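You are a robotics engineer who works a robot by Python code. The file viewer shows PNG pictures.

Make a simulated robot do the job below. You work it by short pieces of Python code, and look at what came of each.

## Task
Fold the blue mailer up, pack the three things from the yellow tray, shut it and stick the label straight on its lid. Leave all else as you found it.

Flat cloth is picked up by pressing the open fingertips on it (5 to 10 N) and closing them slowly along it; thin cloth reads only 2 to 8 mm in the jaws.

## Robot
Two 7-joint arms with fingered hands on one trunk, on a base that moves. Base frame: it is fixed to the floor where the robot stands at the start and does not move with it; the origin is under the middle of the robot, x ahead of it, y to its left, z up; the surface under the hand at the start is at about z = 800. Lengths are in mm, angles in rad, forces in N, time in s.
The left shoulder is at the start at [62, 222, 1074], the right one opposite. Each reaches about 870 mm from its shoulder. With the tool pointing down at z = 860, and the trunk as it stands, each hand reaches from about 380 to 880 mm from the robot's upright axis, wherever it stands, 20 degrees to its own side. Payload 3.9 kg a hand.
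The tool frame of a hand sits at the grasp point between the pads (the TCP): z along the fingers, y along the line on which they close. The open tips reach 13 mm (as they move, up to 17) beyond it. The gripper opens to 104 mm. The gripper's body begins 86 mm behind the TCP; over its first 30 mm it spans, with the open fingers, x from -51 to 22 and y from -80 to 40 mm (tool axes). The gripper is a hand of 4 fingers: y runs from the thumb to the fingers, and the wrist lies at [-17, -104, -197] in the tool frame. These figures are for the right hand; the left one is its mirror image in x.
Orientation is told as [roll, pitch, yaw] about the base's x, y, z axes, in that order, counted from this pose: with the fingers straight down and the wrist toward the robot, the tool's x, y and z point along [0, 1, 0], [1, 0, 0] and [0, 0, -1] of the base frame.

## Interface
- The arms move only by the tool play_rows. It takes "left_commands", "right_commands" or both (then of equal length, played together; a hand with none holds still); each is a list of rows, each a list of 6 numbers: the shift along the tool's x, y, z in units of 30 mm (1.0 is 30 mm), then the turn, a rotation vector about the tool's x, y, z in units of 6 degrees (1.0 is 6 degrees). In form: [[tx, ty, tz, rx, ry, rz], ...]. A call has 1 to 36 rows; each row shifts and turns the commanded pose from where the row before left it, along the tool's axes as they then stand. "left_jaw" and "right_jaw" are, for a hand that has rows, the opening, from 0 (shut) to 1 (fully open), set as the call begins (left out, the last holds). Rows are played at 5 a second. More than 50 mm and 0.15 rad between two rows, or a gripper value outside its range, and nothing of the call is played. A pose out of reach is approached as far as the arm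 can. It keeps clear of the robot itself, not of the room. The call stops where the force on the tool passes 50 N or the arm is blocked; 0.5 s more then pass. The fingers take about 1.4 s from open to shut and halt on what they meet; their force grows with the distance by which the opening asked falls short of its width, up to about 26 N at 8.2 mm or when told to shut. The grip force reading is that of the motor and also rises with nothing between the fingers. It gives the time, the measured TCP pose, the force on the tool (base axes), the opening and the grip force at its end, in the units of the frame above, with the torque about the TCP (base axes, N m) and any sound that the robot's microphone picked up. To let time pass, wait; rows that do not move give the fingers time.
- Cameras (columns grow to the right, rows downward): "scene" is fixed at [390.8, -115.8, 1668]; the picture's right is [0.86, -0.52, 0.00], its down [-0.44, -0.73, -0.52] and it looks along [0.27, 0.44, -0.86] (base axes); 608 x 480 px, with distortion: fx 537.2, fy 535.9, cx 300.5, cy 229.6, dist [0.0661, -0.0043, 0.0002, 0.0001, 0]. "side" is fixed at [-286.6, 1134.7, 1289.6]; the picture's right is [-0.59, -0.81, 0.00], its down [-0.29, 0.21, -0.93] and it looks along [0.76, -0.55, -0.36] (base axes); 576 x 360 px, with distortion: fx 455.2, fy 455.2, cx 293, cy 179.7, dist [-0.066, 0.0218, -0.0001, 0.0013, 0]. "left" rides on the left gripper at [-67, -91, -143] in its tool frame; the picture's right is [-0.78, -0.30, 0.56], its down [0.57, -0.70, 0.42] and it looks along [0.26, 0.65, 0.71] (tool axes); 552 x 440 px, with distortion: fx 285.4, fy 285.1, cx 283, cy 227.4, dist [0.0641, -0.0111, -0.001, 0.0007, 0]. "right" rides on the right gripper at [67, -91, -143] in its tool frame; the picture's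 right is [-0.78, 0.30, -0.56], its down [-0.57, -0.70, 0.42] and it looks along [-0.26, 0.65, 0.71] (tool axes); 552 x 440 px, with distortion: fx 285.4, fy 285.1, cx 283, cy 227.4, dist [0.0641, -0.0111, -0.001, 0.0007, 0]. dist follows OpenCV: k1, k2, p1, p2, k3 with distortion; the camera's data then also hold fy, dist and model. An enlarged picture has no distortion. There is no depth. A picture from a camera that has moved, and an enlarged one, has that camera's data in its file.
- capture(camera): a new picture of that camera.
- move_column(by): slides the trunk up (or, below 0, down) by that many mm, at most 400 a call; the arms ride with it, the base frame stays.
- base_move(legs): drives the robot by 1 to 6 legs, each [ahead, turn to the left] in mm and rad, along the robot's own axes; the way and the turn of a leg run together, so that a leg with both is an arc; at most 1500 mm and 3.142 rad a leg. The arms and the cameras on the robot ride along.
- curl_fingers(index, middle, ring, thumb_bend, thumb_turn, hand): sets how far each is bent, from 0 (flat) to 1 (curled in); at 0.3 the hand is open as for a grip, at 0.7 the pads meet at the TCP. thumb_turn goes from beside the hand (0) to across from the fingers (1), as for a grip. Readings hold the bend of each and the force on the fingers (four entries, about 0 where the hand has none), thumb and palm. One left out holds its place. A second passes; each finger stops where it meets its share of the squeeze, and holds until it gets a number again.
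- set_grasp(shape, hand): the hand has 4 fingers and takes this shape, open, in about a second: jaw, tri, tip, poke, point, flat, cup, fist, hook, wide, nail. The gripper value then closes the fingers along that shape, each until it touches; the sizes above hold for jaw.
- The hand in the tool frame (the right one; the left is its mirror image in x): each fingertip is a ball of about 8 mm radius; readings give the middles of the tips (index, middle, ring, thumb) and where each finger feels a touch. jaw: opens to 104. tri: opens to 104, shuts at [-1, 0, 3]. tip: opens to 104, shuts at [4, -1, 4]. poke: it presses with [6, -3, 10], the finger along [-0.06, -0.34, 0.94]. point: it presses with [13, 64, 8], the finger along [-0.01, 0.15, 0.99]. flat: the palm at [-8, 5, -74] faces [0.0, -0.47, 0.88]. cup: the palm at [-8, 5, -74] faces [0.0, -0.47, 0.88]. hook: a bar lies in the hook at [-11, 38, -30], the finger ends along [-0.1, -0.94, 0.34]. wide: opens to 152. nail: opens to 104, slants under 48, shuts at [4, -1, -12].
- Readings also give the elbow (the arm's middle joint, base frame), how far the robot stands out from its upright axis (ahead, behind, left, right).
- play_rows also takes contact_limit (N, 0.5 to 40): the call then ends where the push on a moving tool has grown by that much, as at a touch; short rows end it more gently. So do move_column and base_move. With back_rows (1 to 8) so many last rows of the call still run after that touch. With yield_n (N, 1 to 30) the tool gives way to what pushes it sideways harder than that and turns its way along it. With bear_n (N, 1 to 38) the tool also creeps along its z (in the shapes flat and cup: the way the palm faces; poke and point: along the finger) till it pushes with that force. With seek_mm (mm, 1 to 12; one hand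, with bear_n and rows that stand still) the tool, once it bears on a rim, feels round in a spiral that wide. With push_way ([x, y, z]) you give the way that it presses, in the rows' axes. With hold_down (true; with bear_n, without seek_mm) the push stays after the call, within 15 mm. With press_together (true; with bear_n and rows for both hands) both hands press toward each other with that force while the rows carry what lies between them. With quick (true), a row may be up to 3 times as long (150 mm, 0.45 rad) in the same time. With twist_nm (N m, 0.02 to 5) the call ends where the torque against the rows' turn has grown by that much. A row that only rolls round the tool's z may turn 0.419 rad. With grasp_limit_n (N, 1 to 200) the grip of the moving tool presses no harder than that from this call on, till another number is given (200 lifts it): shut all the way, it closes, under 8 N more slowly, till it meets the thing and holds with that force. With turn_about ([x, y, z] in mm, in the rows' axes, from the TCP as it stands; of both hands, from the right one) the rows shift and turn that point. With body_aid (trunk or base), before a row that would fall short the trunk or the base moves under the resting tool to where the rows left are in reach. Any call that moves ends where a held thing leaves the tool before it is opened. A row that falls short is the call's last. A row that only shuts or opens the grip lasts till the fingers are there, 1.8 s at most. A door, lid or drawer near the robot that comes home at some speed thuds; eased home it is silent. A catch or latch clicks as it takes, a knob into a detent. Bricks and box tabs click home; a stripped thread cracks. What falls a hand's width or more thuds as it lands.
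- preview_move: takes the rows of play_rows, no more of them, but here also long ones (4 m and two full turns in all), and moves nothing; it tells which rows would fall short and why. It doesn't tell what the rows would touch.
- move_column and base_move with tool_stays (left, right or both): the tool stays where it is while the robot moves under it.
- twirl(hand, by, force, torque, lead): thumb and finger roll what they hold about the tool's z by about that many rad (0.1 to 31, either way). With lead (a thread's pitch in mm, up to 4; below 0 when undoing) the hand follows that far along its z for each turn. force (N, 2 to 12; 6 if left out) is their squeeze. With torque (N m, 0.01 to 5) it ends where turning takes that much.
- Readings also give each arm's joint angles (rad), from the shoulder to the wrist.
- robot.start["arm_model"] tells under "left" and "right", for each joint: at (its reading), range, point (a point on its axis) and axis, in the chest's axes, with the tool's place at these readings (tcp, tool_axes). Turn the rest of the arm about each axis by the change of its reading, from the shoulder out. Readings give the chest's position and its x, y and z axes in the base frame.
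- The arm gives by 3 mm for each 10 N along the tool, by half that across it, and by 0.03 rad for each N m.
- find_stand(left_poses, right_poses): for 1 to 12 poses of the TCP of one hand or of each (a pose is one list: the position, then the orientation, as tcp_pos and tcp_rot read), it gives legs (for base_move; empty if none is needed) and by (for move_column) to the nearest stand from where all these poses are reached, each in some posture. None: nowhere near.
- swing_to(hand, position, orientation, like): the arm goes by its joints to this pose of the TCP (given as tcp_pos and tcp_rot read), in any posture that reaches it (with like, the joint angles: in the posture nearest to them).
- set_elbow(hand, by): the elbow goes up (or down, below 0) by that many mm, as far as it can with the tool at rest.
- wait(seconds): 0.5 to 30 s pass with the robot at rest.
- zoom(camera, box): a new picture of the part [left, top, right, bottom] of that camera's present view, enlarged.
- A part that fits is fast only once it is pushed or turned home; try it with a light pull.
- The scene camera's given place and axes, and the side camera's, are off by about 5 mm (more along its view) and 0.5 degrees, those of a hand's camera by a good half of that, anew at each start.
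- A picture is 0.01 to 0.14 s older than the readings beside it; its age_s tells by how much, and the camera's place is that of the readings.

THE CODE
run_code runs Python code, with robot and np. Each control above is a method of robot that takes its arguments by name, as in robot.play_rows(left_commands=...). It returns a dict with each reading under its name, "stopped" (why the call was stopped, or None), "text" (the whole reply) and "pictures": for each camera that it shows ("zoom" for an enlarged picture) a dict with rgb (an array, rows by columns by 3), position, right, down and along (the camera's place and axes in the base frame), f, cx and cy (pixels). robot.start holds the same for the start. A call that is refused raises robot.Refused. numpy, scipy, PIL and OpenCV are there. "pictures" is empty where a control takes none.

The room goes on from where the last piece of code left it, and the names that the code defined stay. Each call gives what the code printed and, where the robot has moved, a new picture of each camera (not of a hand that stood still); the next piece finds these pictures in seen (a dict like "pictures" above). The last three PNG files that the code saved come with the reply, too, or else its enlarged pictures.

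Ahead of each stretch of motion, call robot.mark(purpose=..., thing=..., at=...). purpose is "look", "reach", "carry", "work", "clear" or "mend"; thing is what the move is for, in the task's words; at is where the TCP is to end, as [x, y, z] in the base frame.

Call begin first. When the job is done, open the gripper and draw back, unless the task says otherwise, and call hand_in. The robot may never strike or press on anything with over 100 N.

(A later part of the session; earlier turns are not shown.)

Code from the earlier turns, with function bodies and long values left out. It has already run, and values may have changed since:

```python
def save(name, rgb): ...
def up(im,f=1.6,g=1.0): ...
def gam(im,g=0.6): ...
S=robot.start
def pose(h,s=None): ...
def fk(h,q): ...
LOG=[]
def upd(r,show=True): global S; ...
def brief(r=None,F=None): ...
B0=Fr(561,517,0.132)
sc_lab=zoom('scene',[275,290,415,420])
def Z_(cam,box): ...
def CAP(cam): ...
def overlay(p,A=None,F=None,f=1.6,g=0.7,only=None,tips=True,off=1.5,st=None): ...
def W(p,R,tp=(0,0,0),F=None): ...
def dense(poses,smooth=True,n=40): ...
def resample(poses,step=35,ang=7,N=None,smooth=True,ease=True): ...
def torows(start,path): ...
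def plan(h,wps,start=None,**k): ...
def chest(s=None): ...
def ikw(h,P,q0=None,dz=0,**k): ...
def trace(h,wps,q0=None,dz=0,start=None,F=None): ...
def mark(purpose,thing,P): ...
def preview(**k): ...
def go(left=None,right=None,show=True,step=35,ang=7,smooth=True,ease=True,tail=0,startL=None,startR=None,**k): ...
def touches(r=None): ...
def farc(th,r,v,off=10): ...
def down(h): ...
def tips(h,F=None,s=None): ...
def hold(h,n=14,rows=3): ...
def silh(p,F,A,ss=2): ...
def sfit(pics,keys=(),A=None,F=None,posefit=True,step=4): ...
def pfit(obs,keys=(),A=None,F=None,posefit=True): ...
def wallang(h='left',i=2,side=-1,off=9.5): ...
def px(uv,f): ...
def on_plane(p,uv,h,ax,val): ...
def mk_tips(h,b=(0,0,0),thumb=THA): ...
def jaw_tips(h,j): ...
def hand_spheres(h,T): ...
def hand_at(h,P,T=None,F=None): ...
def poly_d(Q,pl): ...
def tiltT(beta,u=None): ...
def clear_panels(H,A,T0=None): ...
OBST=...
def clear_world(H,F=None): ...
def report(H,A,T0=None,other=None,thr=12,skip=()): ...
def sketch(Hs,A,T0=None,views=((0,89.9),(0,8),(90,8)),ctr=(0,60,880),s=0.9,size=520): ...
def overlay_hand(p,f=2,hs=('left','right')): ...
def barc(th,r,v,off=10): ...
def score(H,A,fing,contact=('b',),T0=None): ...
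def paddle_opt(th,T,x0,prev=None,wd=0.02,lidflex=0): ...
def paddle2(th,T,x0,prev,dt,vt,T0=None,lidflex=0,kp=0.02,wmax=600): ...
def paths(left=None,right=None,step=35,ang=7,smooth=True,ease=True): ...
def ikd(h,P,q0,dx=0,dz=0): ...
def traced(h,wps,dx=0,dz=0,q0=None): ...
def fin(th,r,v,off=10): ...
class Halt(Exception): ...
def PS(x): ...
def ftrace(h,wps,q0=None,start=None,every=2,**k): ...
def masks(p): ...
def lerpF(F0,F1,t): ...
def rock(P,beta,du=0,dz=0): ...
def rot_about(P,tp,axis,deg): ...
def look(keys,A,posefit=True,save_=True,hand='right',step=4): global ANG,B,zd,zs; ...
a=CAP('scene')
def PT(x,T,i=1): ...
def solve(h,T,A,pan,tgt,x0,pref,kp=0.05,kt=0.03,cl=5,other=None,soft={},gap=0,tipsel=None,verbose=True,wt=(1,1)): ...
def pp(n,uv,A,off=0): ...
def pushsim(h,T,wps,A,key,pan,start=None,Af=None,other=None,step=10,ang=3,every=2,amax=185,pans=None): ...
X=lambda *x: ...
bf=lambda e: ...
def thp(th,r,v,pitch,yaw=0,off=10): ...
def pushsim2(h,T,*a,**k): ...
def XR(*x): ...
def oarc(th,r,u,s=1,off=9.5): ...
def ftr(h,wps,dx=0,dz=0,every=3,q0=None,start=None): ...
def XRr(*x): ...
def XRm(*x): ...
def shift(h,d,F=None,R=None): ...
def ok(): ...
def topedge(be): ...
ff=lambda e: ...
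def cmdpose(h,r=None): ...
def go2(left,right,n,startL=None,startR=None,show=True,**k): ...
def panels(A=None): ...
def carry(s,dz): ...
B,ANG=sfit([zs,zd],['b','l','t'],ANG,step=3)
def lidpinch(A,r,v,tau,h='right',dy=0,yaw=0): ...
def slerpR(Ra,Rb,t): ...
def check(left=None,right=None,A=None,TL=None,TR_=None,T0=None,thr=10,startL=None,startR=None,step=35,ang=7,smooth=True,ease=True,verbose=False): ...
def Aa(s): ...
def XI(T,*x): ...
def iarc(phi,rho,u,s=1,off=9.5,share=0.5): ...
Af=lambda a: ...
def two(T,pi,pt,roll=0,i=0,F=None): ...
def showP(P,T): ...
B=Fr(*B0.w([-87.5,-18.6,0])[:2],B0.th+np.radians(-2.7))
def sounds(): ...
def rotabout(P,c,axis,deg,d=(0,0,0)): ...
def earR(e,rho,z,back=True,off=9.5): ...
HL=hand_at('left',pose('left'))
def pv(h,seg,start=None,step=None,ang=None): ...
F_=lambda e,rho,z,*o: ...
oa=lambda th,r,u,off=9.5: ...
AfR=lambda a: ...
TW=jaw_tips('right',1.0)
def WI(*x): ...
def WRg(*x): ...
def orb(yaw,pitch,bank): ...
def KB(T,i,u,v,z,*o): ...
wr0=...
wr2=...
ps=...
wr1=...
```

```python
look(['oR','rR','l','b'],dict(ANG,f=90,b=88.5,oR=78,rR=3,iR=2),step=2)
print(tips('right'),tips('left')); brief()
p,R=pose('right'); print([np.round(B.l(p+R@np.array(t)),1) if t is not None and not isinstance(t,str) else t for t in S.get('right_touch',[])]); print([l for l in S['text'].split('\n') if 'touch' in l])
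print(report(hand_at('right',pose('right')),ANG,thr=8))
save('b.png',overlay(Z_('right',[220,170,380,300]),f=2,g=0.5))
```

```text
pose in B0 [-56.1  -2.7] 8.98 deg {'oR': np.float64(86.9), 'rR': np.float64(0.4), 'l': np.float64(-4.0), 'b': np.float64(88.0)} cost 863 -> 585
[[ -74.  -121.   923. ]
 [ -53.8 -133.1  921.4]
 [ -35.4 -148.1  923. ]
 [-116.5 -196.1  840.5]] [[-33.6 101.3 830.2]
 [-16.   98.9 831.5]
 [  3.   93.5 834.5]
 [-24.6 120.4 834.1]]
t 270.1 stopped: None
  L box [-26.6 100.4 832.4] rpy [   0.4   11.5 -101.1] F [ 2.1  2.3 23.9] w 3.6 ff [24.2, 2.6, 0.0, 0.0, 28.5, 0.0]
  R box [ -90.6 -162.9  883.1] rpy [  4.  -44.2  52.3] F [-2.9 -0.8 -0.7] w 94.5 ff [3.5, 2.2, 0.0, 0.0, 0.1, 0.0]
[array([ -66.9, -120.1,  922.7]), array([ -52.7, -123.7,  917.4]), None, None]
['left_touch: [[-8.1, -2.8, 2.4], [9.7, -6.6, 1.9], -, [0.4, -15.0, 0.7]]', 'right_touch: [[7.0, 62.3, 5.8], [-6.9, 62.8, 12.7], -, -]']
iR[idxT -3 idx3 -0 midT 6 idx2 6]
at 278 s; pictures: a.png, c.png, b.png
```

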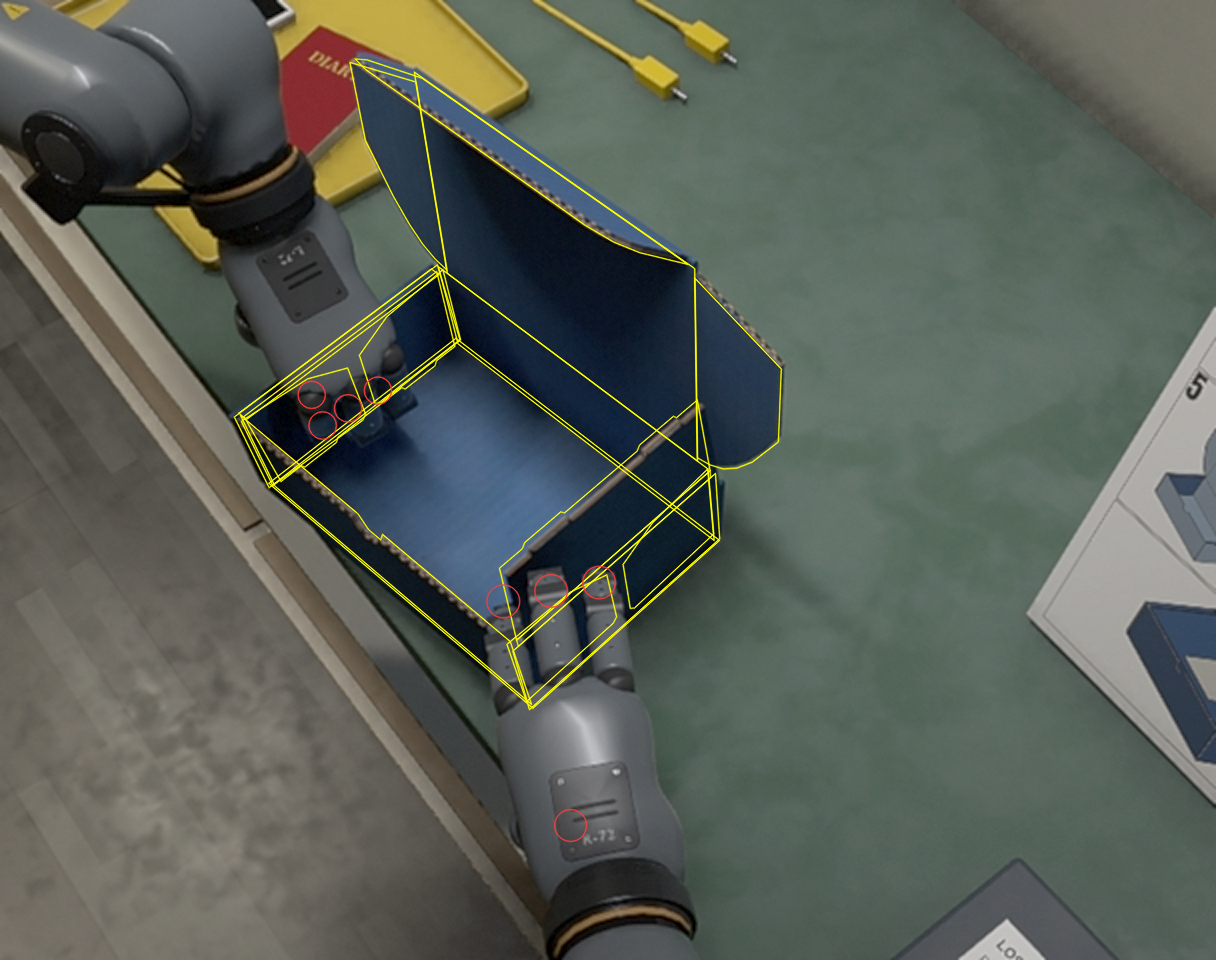

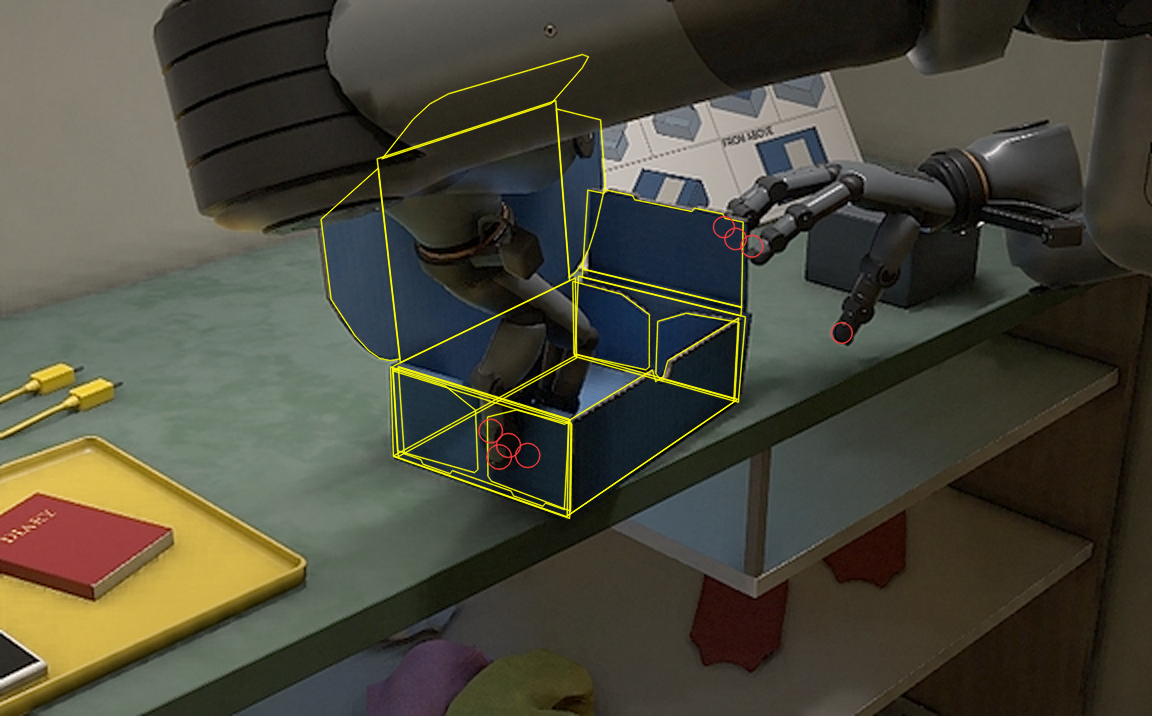

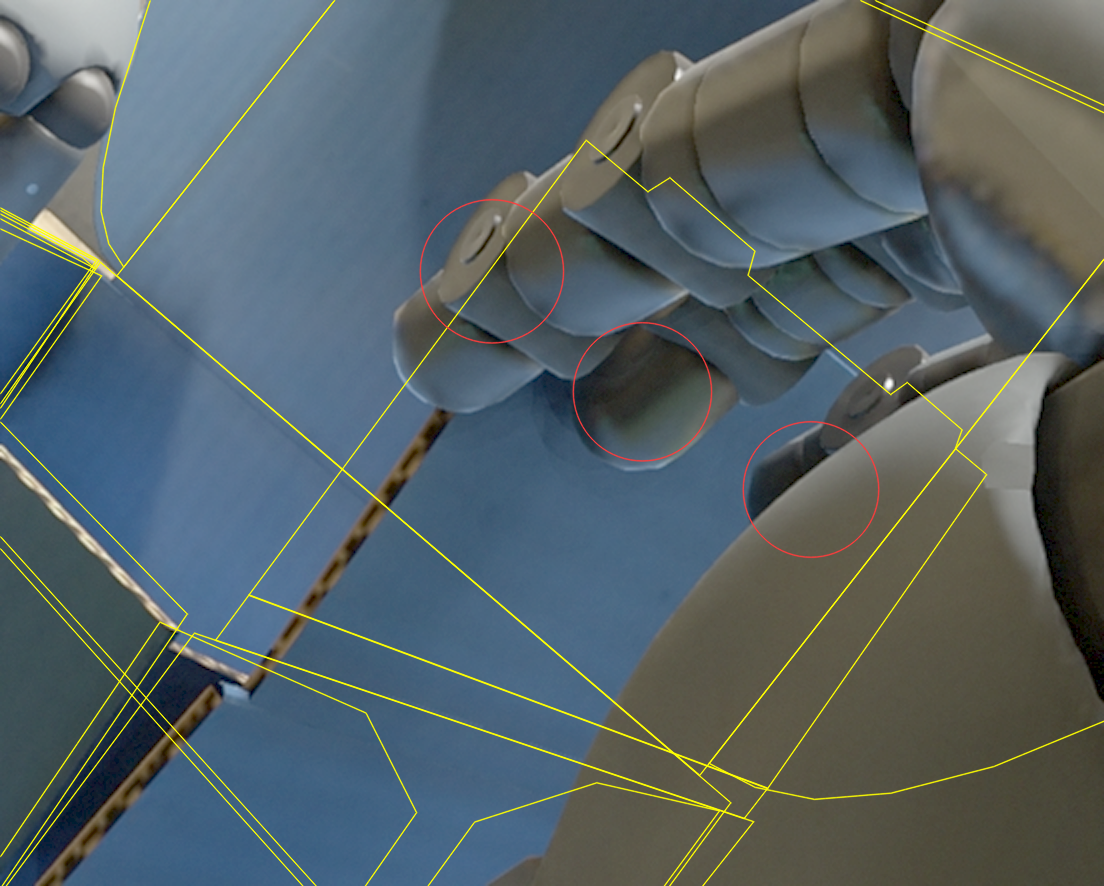

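```python
ANG.update(oR=84,rR=2,iR=1)
def WM(*x): return PT(np.array(x,float),TW,1)
HL=hand_at('left',pose('left'))
wr2=[WM(-54,-140,921,72,44,3),WM(-51,-139,921,96,44,0),WM(-36,-129,922,95,44,0),WM(*iarc(25,45,-27,-1),93,41,0),WM(*iarc(55,44,-25,-1),91,34,0)]
ps=pushsim('right',TW,wr2,dict(ANG,w=80,oR=80,rR=0,iR=0),'w','iR',pans=['oR','rR','iR'],Af=AfR,other=HL,step=6,ang=3,every=3,amax=260)
for w in wr2: showP(w,TW); print(report(hand_at('right',w,TW),ANG,thr=40,skip=list(panels())))
assert pv('right',wr2,step=12,ang=5)
mark('mend','blue mailer right inner wall',wr2[1])
go(right=wr2[:2],step=12,ang=6,startR=cmdpose('right')); ok()
look(['oR','rR','l','b'],dict(ANG,f=90,b=88.5,oR=80,rR=2,iR=1),step=2); print(tips('right'))
```

```text
0 [ -54. -135.  921.] w=84 idxT iR at [ -74. -235.] edge128° WRONG SIDE 
1 [ -54. -136.  921.] w=84 idxT iR at [ -75. -235.] edge103° WRONG SIDE 
3 [ -55. -139.  921.] w=86 gap 3  
6 [ -54. -140.  921.] w=86 gap 6  
9 [ -54. -139.  921.] w=86 gap 8  
12 [ -52. -139.  921.] w=86 gap 8  
15 [ -40. -134.  922.] w=86 gap 3  
18 [ -32. -117.  922.] w=97 midT iR at [ -32. -233.] edge0°  
21 [-26. -99. 920.] w=118 midT iR at [ -26. -233.] edge0°  
24 [-25. -80. 908.] w=145 midT iR at [ -25. -232.] edge0°  
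[  3. -44.  72.] [[-77.0, -134.0, 923.0], [-54.0, -140.0, 921.0], [-32.0, -149.0, 923.0], [-91.0, -220.0, 839.0]]
table[thT 31 th3 35] labelbox[wrist 35 collar 38]
[ -0. -44.  96.] [[-74.0, -142.0, 922.0], [-51.0, -139.0, 921.0], [-27.0, -139.0, 924.0], [-53.0, -227.0, 839.0]]
table[thT 31 th3 35] labelbox[wrist 31 cam 39]
[  0. -44.  95.] [[-59.0, -132.0, 923.0], [-36.0, -129.0, 922.0], [-12.0, -130.0, 925.0], [-39.0, -217.0, 840.0]]
table[thT 32 th3 36] labelbox[wrist 32 cam 37]
[  0. -41.  93.] [[-50.0, -103.0, 922.0], [-27.0, -101.0, 921.0], [-3.0, -103.0, 924.0], [-33.0, -193.0, 844.0]]
table[thT 35 th3 39]
[ -0. -34.  91.] [[-48.0, -81.0, 909.0], [-25.0, -80.0, 908.0], [-1.0, -81.0, 912.0], [-34.0, -180.0, 843.0]]
table[thT 34 th3 39]
14 every row is in reach
t 282.4 stopped: stopped in row 7 (right hand): the arm was blocked (forearm on something outside); the commanded pose is now the measured one
  L box [-28.3 100.7 833.4] rpy [   0.6   11.5 -101.1] F [-2.9  2.9  9.8] w 3.1 ff [18.5, 4.1, 0.1, 0.1, 25.5, 0.0]
  R box [ -83.8 -183.   886.8] rpy [  2.4 -43.8  75.3] F [-0.3 -0.3  0.1] w 96.8 ff [0.2, 0.5, 0.0, 0.0, 0.1, 0.0]
Traceback (most recent call last):
  File "code166", line 9, in <module>
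    go(right=wr2[:2],step=12,ang=6,startR=cmdpose('right')); ok()
                                                             ~~^^
  File "code87", line 2, in ok
    if S['stopped']: raise Halt(S['stopped'])
                     ^^^^^^^^^^^^^^^^^^^^^^^^
Halt: stopped in row 7 (right hand): the arm was blocked (forearm on something outside); the commanded pose is now the measured one
at 283 s; pictures: scene, right, side
```

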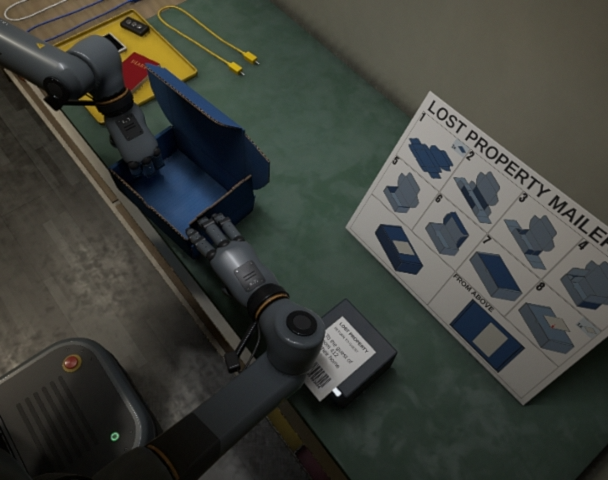

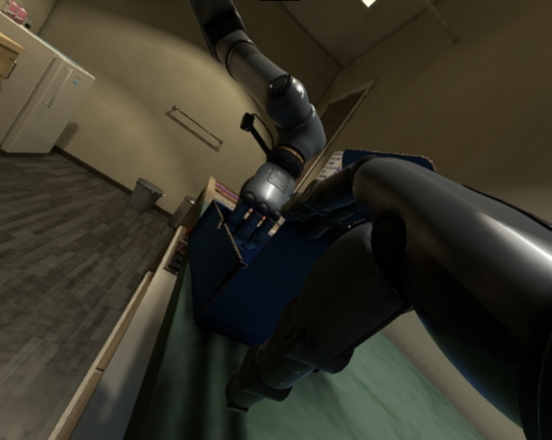

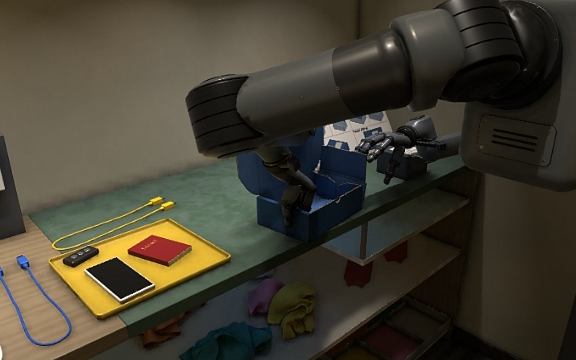

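```python
print(S['text'][:900]); print(S['right_joint angles'],S['right_elbow'])
old=LOG[-2]['pictures']['scene']['rgb']; new=S['pictures']['scene']['rgb']
a=np.hstack([up(old[280:420,270:410],4),up(new[280:420,270:410],4)]); save('a.png',gam(a,0.6))
old=LOG[-3]['pictures']['side']['rgb']; new=S['pictures']['side']['rgb']
a=np.hstack([up(old[100:200,350:480],4),up(new[100:200,350:480],4)]); save('b.png',gam(a,0.6))
save('c.png',gam(up(Z_('side',[350,100,480,200])['rgb'],2),0.55))
```

```text
time_s: 282.4
left_tcp_pos: [448.6, 592.9, 833.4]
left_tcp_rot: [0.011, 0.2, -1.459]
left_wrist_force: [-3.6, 1.9, 9.8]
left_moment: [-0.05, -0.04, 0.15]
left_grip_width: 3.1
left_finger_force: 26.3
left_shape: jaw
left_bend: [0.72, 0.72, 0.72, 0.6, 1.0]
left_finger forces: [18.5, 4.1, 0.1, 0.1, 25.5, 0.0]
left_fingertips: [[-6.1, 0.7, 3.7], [10.9, -0.5, 1.9], [30.4, 0.6, -2.1], [-1.9, -20.0, 2.3]]
left_touch: [[-8.2, -2.9, 4.4], [10.3, -5.0, 2.1], -, [0.0, -14.3, 1.3]]
left_joint angles: [0.948, 0.965, -1.288, 1.85, 1.461, -0.929, -0.604]
left_elbow: [202.9, 875.7, 1158.3]
right_tcp_pos: [480.9, 305.6, 886.8]
right_tcp_rot: [0.042, -0.765, 1.619]
right_wrist_force: [-0.2, -0.4, 0.1]
right_moment: [-0.02, 0.01, -0.04]
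right_grip_width: 96.8
right_finger_force: 0.2
right_shape: jaw
right_bend: [0.3, 0.3, 0.3, 0.35, 0.98]
right_finger forces: [0.2, 0.5, 0.0, 0.0, 0.1, 0.0]
right_fingertips
[0.295, 0.862, -0.599, 1.183, -0.651, 1.34, 1.211] [197.9, 31.1, 1050.1]
Traceback (most recent call last):
  File "code167", line 2, in <module>
    old=LOG[-2]['pictures']['scene']['rgb']; new=S['pictures']['scene']['rgb']
        ~~~~~~~~~~~~~~~~~~~^^^^^^^^^
KeyError: 'scene'
at 283 s; pictures: none, as the robot has not moved
```

```python
print(type(sc_lab), sc_lab.keys() if isinstance(sc_lab,dict) else None, {k:v for k,v in sc_lab.items() if k!='rgb'} if isinstance(sc_lab,dict) else '')
old=robot.start['pictures']['scene']['rgb']; new=CAP('scene')['rgb']
a=np.hstack([up(old[280:420,270:410],4),up(new[280:420,270:410],4)]); save('a.png',gam(a,0.6))
old=robot.start['pictures']['side']['rgb']; new=CAP('side')['rgb']
a=np.hstack([up(old[100:200,350:480],4),up(new[100:200,350:480],4)]); save('b.png',gam(a,0.6))
save('c.png',gam(up(Z_('side',[350,100,480,200])['rgb'],2),0.55))
```

```text
<class 'dict'> dict_keys(['position', 'right', 'down', 'along', 'f', 'cx', 'cy', 'age_s', 'rgb']) {'position': array([ 390.8, -115.8, 1668. ]), 'right': array([ 0.856, -0.517,  0.   ]), 'down': array([-0.443, -0.734, -0.515]), 'along': array([ 0.267,  0.441, -0.857]), 'f': 1999.2, 'cx': 139.2, 'cy': -224.4, 'age_s': 0.094}
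at 285 s; pictures: a.png, b.png, c.png
```

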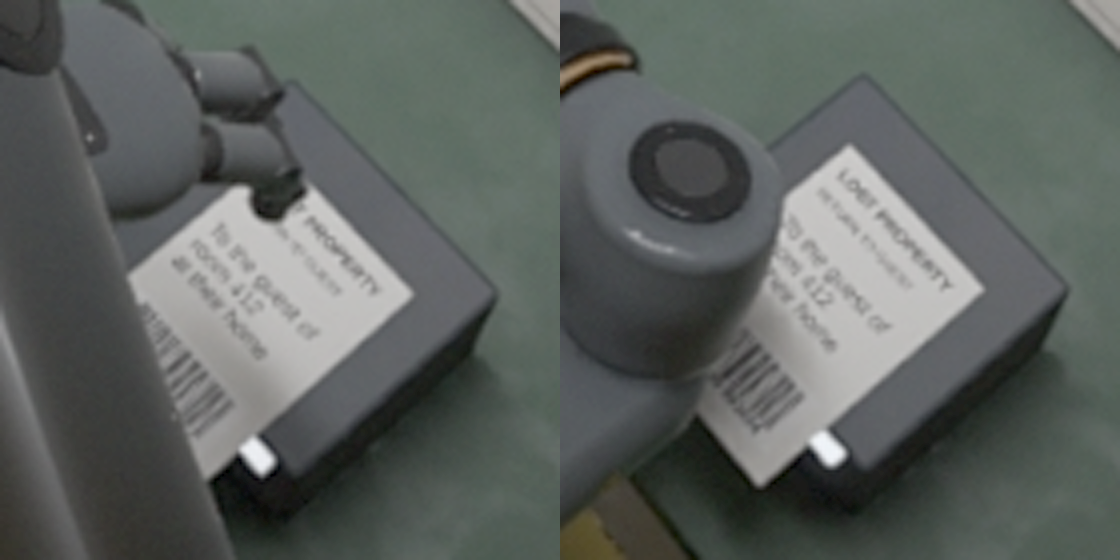

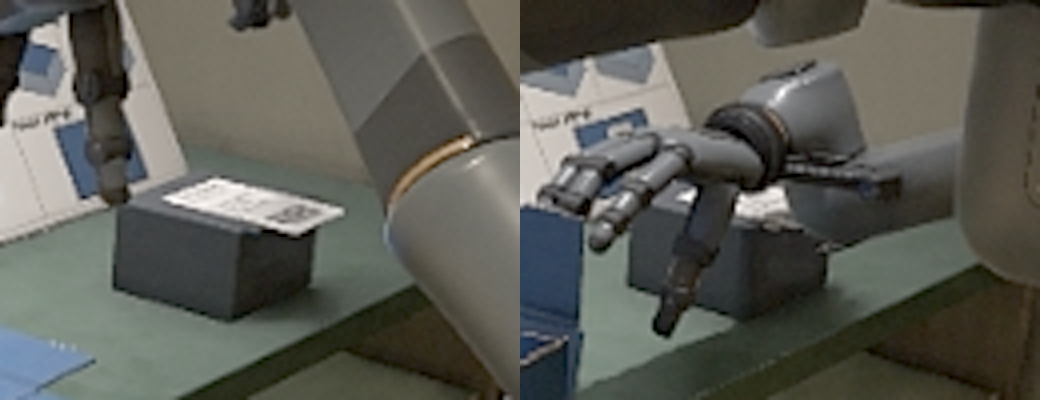

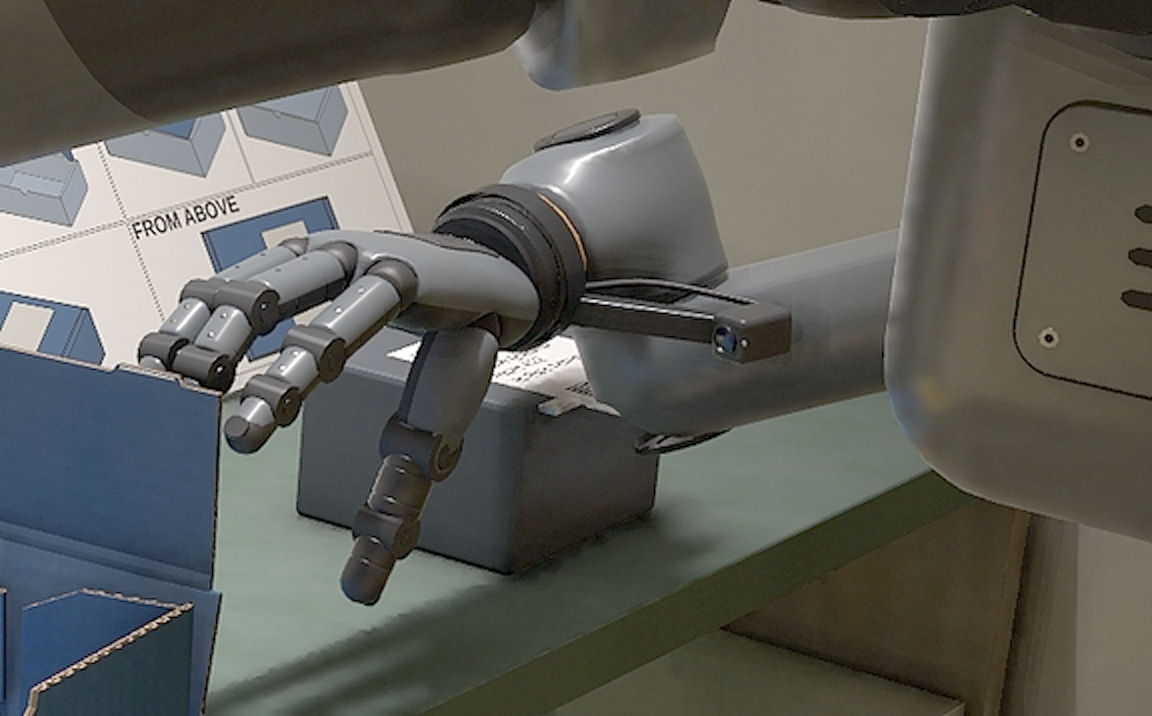

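```python
OBST['labelbox']=(-116,55,-505,-368,800,870)
def forearm(h,q):
    c,A=chest(); p,R,pts,axs=fk(h,q); pts=pts@A.T+c; axs=axs@A.T
    # point of the forearm axis nearest the wrist's joint-6 axis
    t=np.linalg.lstsq(np.c_[axs[4],-axs[5]],pts[5]-pts[4],rcond=None)[0]; e=pts[4]+t[0]*axs[4]
    C=[pts[4]*(1-s)+e*s for s in np.linspace(0,1,9)]+[pts[3],(e+pts[5])/2]
    return B.l(np.array(C)),np.array([46.]*9+[65,50]),np.array(['fore']*9+['elbow','wristj'])
def armcheck(h,wps,start=None,thr=45,A=None,q0=None,step=25,ang=6,every=2):
    q=S[h+'_joint angles'] if q0 is None else q0
    for i,P in enumerate(resample([start or pose(h)]+list(wps),step=step,ang=ang,ease=False)):
        q,e,er,pts=ikw(h,P,q,it=14,center=0.005); H=forearm(h,q); s=report(H,A or ANG,thr=thr)
        if (s or e>3) and i%every==0: print(i,'q',np.round(q[3:],1),'err %.0f'%e,s)
    return q
H=forearm('right',S['right_joint angles']); print(np.round(H[0][8]),np.round(B0.l(B.w(H[0][8]))),report(H,ANG,thr=45))
look(['oR','rR'],dict(ANG,oR=80,rR=2,iR=1),step=2,save_=False); print(tips('right'))
wr2=[WM(-54,-139,922,71,36,2),WM(-54,-139,922,78,26,2),WM(-51,-139,921,96,24,0),WM(-37,-129,922,95,25,0),WM(*iarc(25,45,-28,-1),93,24,0),WM(*iarc(55,44,-26,-1),91,22,0),WM(*iarc(85,44,-26,-1),90,17,0),WM(*iarc(104,45,-26,-1),90,12,0)]
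armcheck('right',wr2,step=10,ang=3)
ps=pushsim('right',TW,wr2,dict(ANG,w=80,oR=80,rR=0,iR=0),'w','iR',pans=['oR','rR','iR'],Af=AfR,other=HL,step=6,ang=3,every=3,amax=260)
pv('right',wr2,step=12,ang=5)
```

```text
[-138. -395.  899.] [-131. -415.  899.] labelbox[fore -14 wristj 7]
pose in B0 [-61.8  -6.9] 5.96 deg {'oR': np.float64(88.9), 'rR': np.float64(-5.6)} cost 2924 -> 617
[[ -71.2 -138.2  926.2]
 [ -47.8 -140.7  925. ]
 [ -24.8 -146.6  927.1]
 [ -76.7 -225.1  844.5]]
0 q [ 1.3 -0.7  1.3  1.2] err 0 labelbox[fore -1 wristj 17]
2 q [ 1.4 -0.7  1.1  1.3] err 0 labelbox[fore 24 wristj 39]
4 q [ 1.4 -0.7  1.1  1.4] err 0 labelbox[fore 38]
0 [ -51. -139.  924.] w=84 idxT iR at [ -74. -239.] edge37°  
3 [ -54. -139.  922.] w=84 idxT iR at [ -77. -237.] edge58°  
6 [ -55. -139.  923.] w=84 gap 2  
9 [ -55. -138.  922.] w=84 gap 2  
12 [ -52. -139.  921.] w=84 gap 2  
15 [ -39. -132.  922.] w=86 mid2 iR at [ -39. -253.] edge0°  
18 [ -33. -116.  921.] w=98 midT iR at [ -33. -232.] edge0°  
21 [-27. -99. 920.] w=119 midT iR at [ -27. -233.] edge0°  
24 [-26. -83. 911.] w=140 midT iR at [ -26. -232.] edge0°  
27 [-26. -69. 895.] w=165 midT iR at [ -26. -232.] edge0°  
30 [-26. -62. 872.] w=194 midT iR at [ -26. -233.] edge0°  
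17 every row is in reach
at 290 s; pictures: scene, side, 567_zoom.png, 568_zoom.png
```

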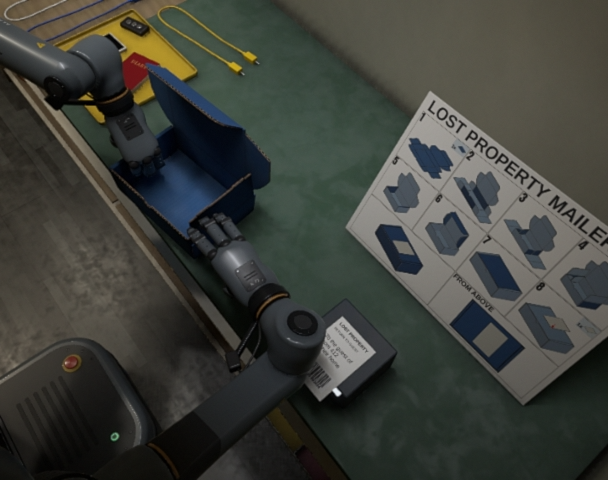

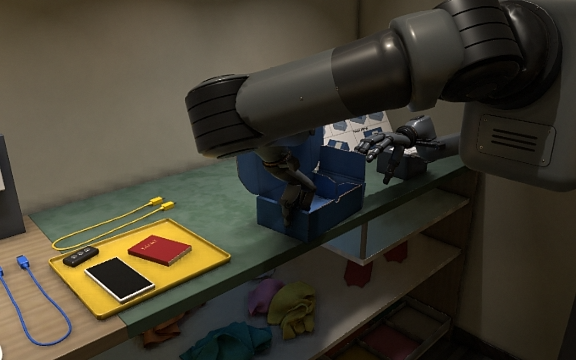

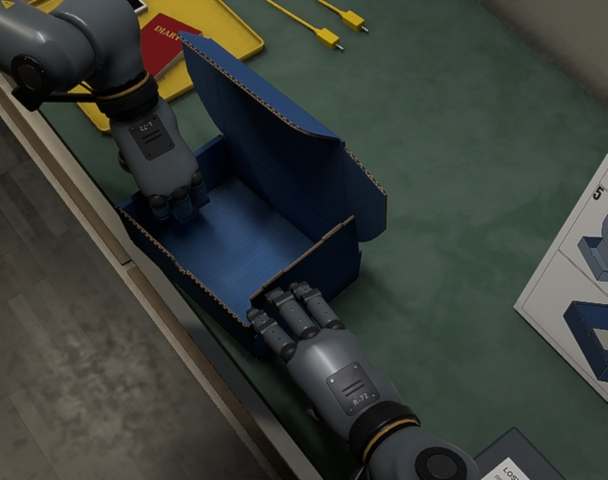

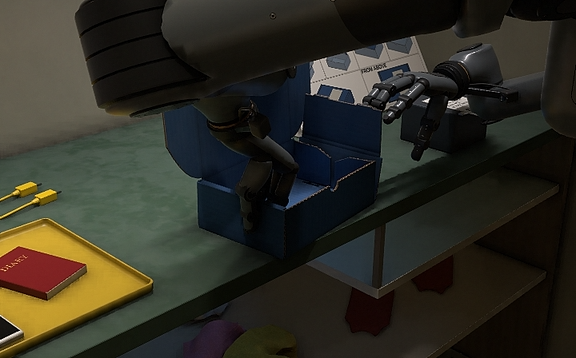

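```python
hold('left',24); ok()
wr2=[WM(-48,-140,923,77,35,2),WM(-48,-140,922,82,26,2),WM(-46,-139,921,98,24,0),WM(-33,-129,921,96,25,0),WM(*iarc(20,45,-26,-1),93,24,0)]
armcheck('right',wr2,step=10,ang=3,every=1)
mark('mend','blue mailer right inner wall',wr2[-1])
go(right=wr2,step=10,ang=5); ok()
look(['oR','rR'],dict(ANG,oR=89,rR=12,iR=10),step=2); print(tips('right'))
```

```text
t 292.8 stopped: None
  L box [-24.5 100.4 834.1] rpy [  0.8  11.6 -98. ] F [-2.3  5.1 24.5] w 2.0 ff [20.5, 3.6, 0.1, 0.0, 29.3, 0.0]
  R box [ -66.8 -182.8  888.3] rpy [  2.1 -43.9  78.3] F [ 0.6 -0.7  0.8] w 95.9 ff [0.0, 0.7, 0.1, 0.1, 0.0, 0.0]
0 q [ 1.2 -0.7  1.3  1.2] err 0 labelbox[fore -1 wristj 20]
1 q [ 1.3 -0.7  1.3  1.3] err 0 labelbox[fore 10 wristj 32]
2 q [ 1.3 -0.7  1.2  1.3] err 0 labelbox[fore 22 wristj 44]
3 q [ 1.3 -0.7  1.2  1.3] err 0 labelbox[fore 32]
4 q [ 1.3 -0.8  1.2  1.4] err 0 labelbox[fore 43]
t 296.0 stopped: None
  L box [-24.4 100.1 833.9] rpy [  0.7  11.7 -98.1] F [-3.2  6.1 25.3] w 2.4 ff [19.7, 3.5, 0.0, 0.0, 29.9, 0.0]
  R box [ -34.9 -162.7  899.1] rpy [  0.1 -24.2  93.1] F [-0.4 -1.7 -0.6] w 95.0 ff [0.0, 0.9, 1.0, 0.0, 0.0, 0.1]
pose in B0 [-61.8  -6.9] 5.95 deg {'oR': np.float64(97.4), 'rR': np.float64(-1.2)} cost 766 -> 660
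[[ -49.1 -111.5  917.8]
 [ -27.  -107.1  919.7]
 [  -3.  -107.4  922. ]
 [ -32.  -216.8  873.5]]
at 298 s; pictures: scene, right, side, a.png, b.png, c.png
```

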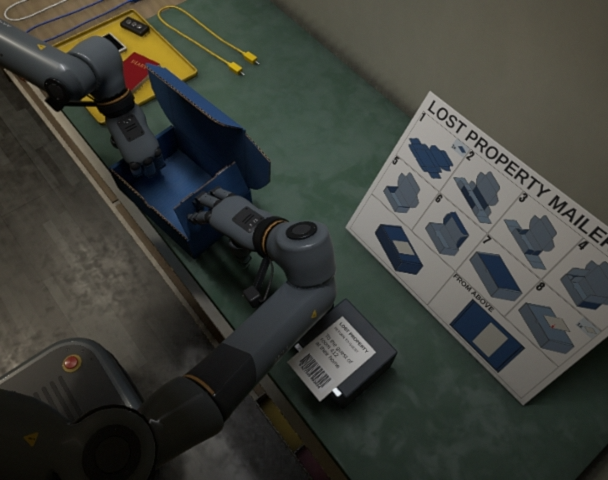

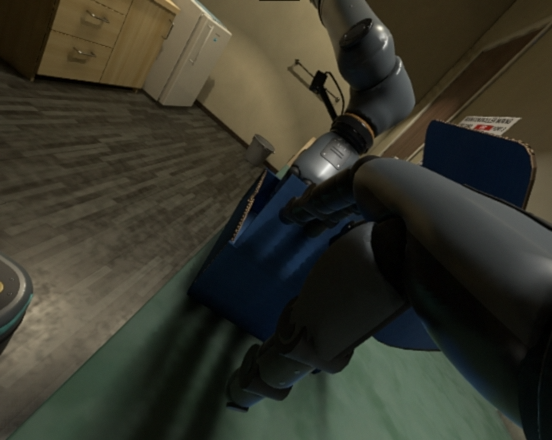

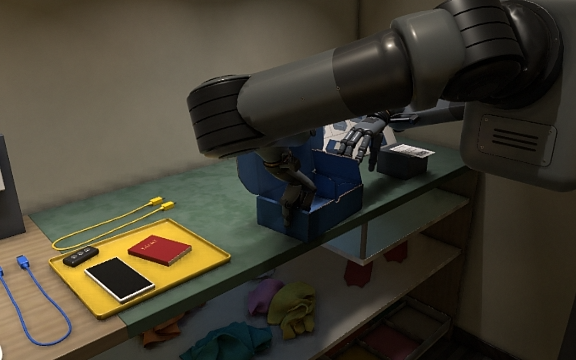

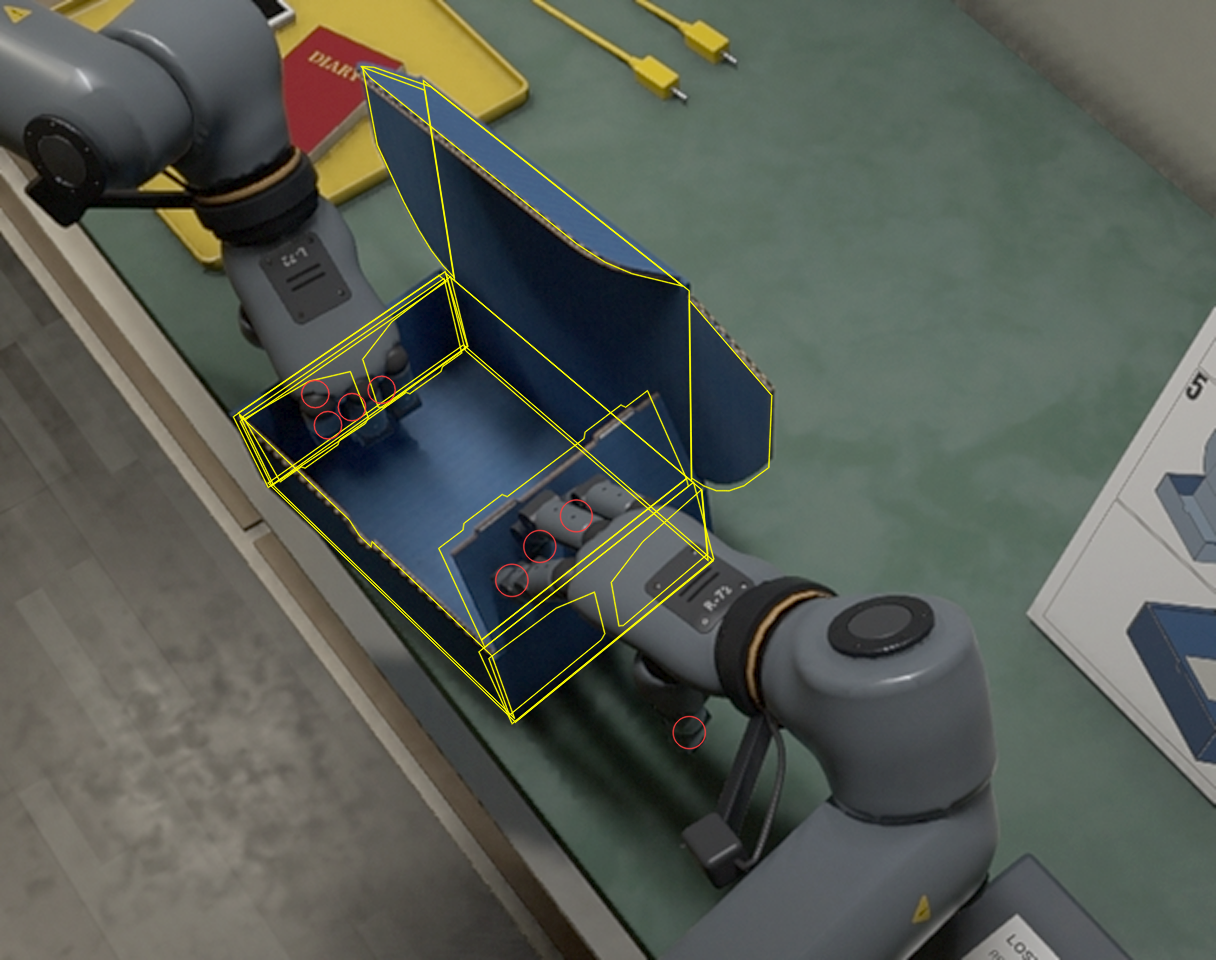

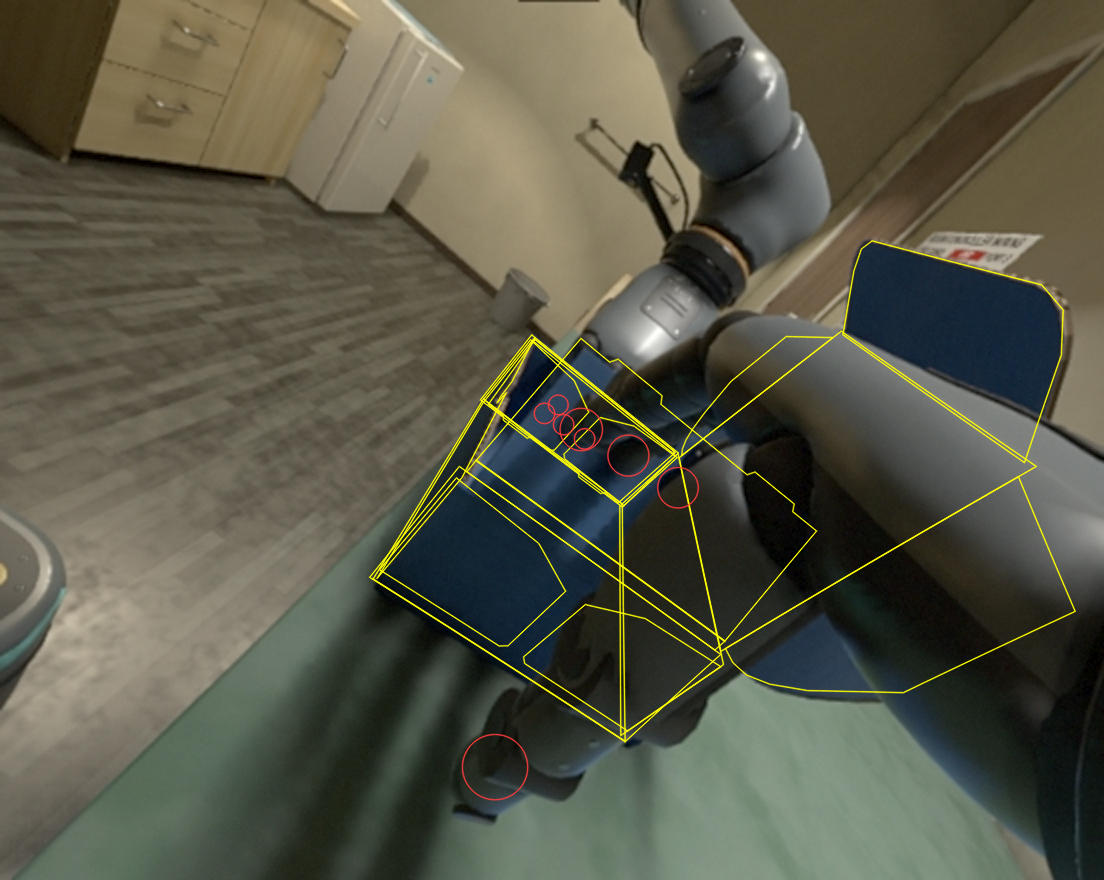

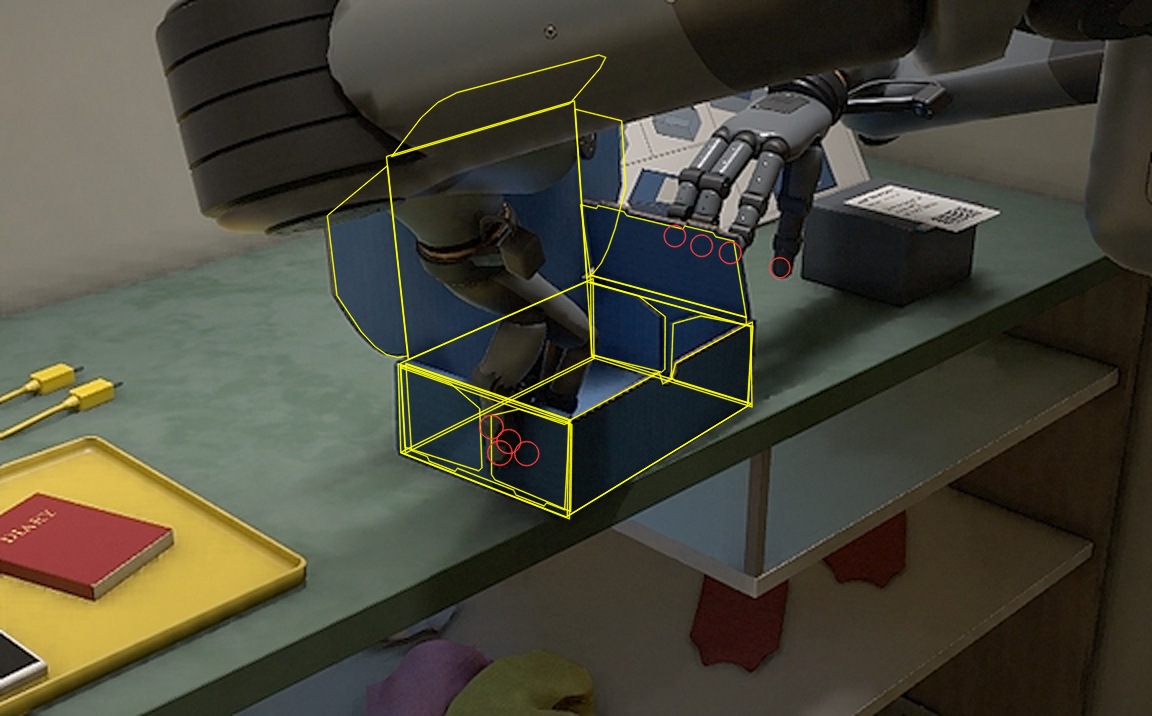

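```python
ANG.update(oR=90,rR=10,iR=9)
wr3=[WM(*iarc(50,44,-24,-1),91,22,0),WM(*iarc(80,44,-23,-1),90,18,0),WM(*iarc(106,45,-22,-1),90,12,0)]
mark('work','blue mailer right inner wall',wr3[-1])
go(right=wr3,step=9,ang=4); ok()
print(tips('right'))
upd(robot.curl_fingers(thumb_bend=0.7,hand='right')); ok()
print(tips('right'),S['right_fingertips'],S['right_bend'])
look(['l'],dict(ANG,oR=89.5,rR=52,iR=54),step=2)
```

```text
t 301.1 stopped: None
  L box [-24.4 100.1 833.8] rpy [  0.8  11.6 -98.1] F [-2.3  4.4 22.3] w 2.4 ff [20.1, 3.8, 0.1, 0.0, 28.9, 0.0]
  R box [ -33.2 -121.4  861.6] rpy [  0.1 -11.9  89.9] F [-1.2 -0.2  1.6] w 97.1 ff [0.0, 1.8, 0.0, 0.0, 0.0, 0.1]
[[ -45.7  -62.6  871.6]
 [ -22.4  -61.   871.2]
 [   2.4  -63.4  873.5]
 [ -33.4 -179.8  848.1]]
t 302.3 stopped: None
  L box [-24.3 100.1 833.8] rpy [  0.8  11.6 -98.1] F [-3.1  4.9 24.3] w 2.4 ff [20.0, 3.7, 0.0, 0.1, 29.1, 0.0]
  R box [ -33.4 -121.7  861.8] rpy [ -0.1 -11.9  89.8] F [0.3 0.7 3. ] w 54.9 ff [0.0, 1.7, 0.0, 0.0, 0.0, 0.0]
[[ -45.5  -63.   871.9]
 [ -22.4  -60.9  869.6]
 [   2.3  -63.7  873.8]
 [ -39.3 -132.3  857.2]] [[12.3, 59.4, 2.2], [-10.7, 61.1, 4.9], [-35.5, 59.3, 0.3], [5.9, -11.4, 2.3]] [0.32, 0.29, 0.3, 0.69, 0.98]
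pose in B0 [-59.9  -7.4] 6.39 deg {'l': np.float64(-2.8)} cost 696 -> 583
at 302 s; pictures: scene, right, side, a.png, b.png, c.png
```

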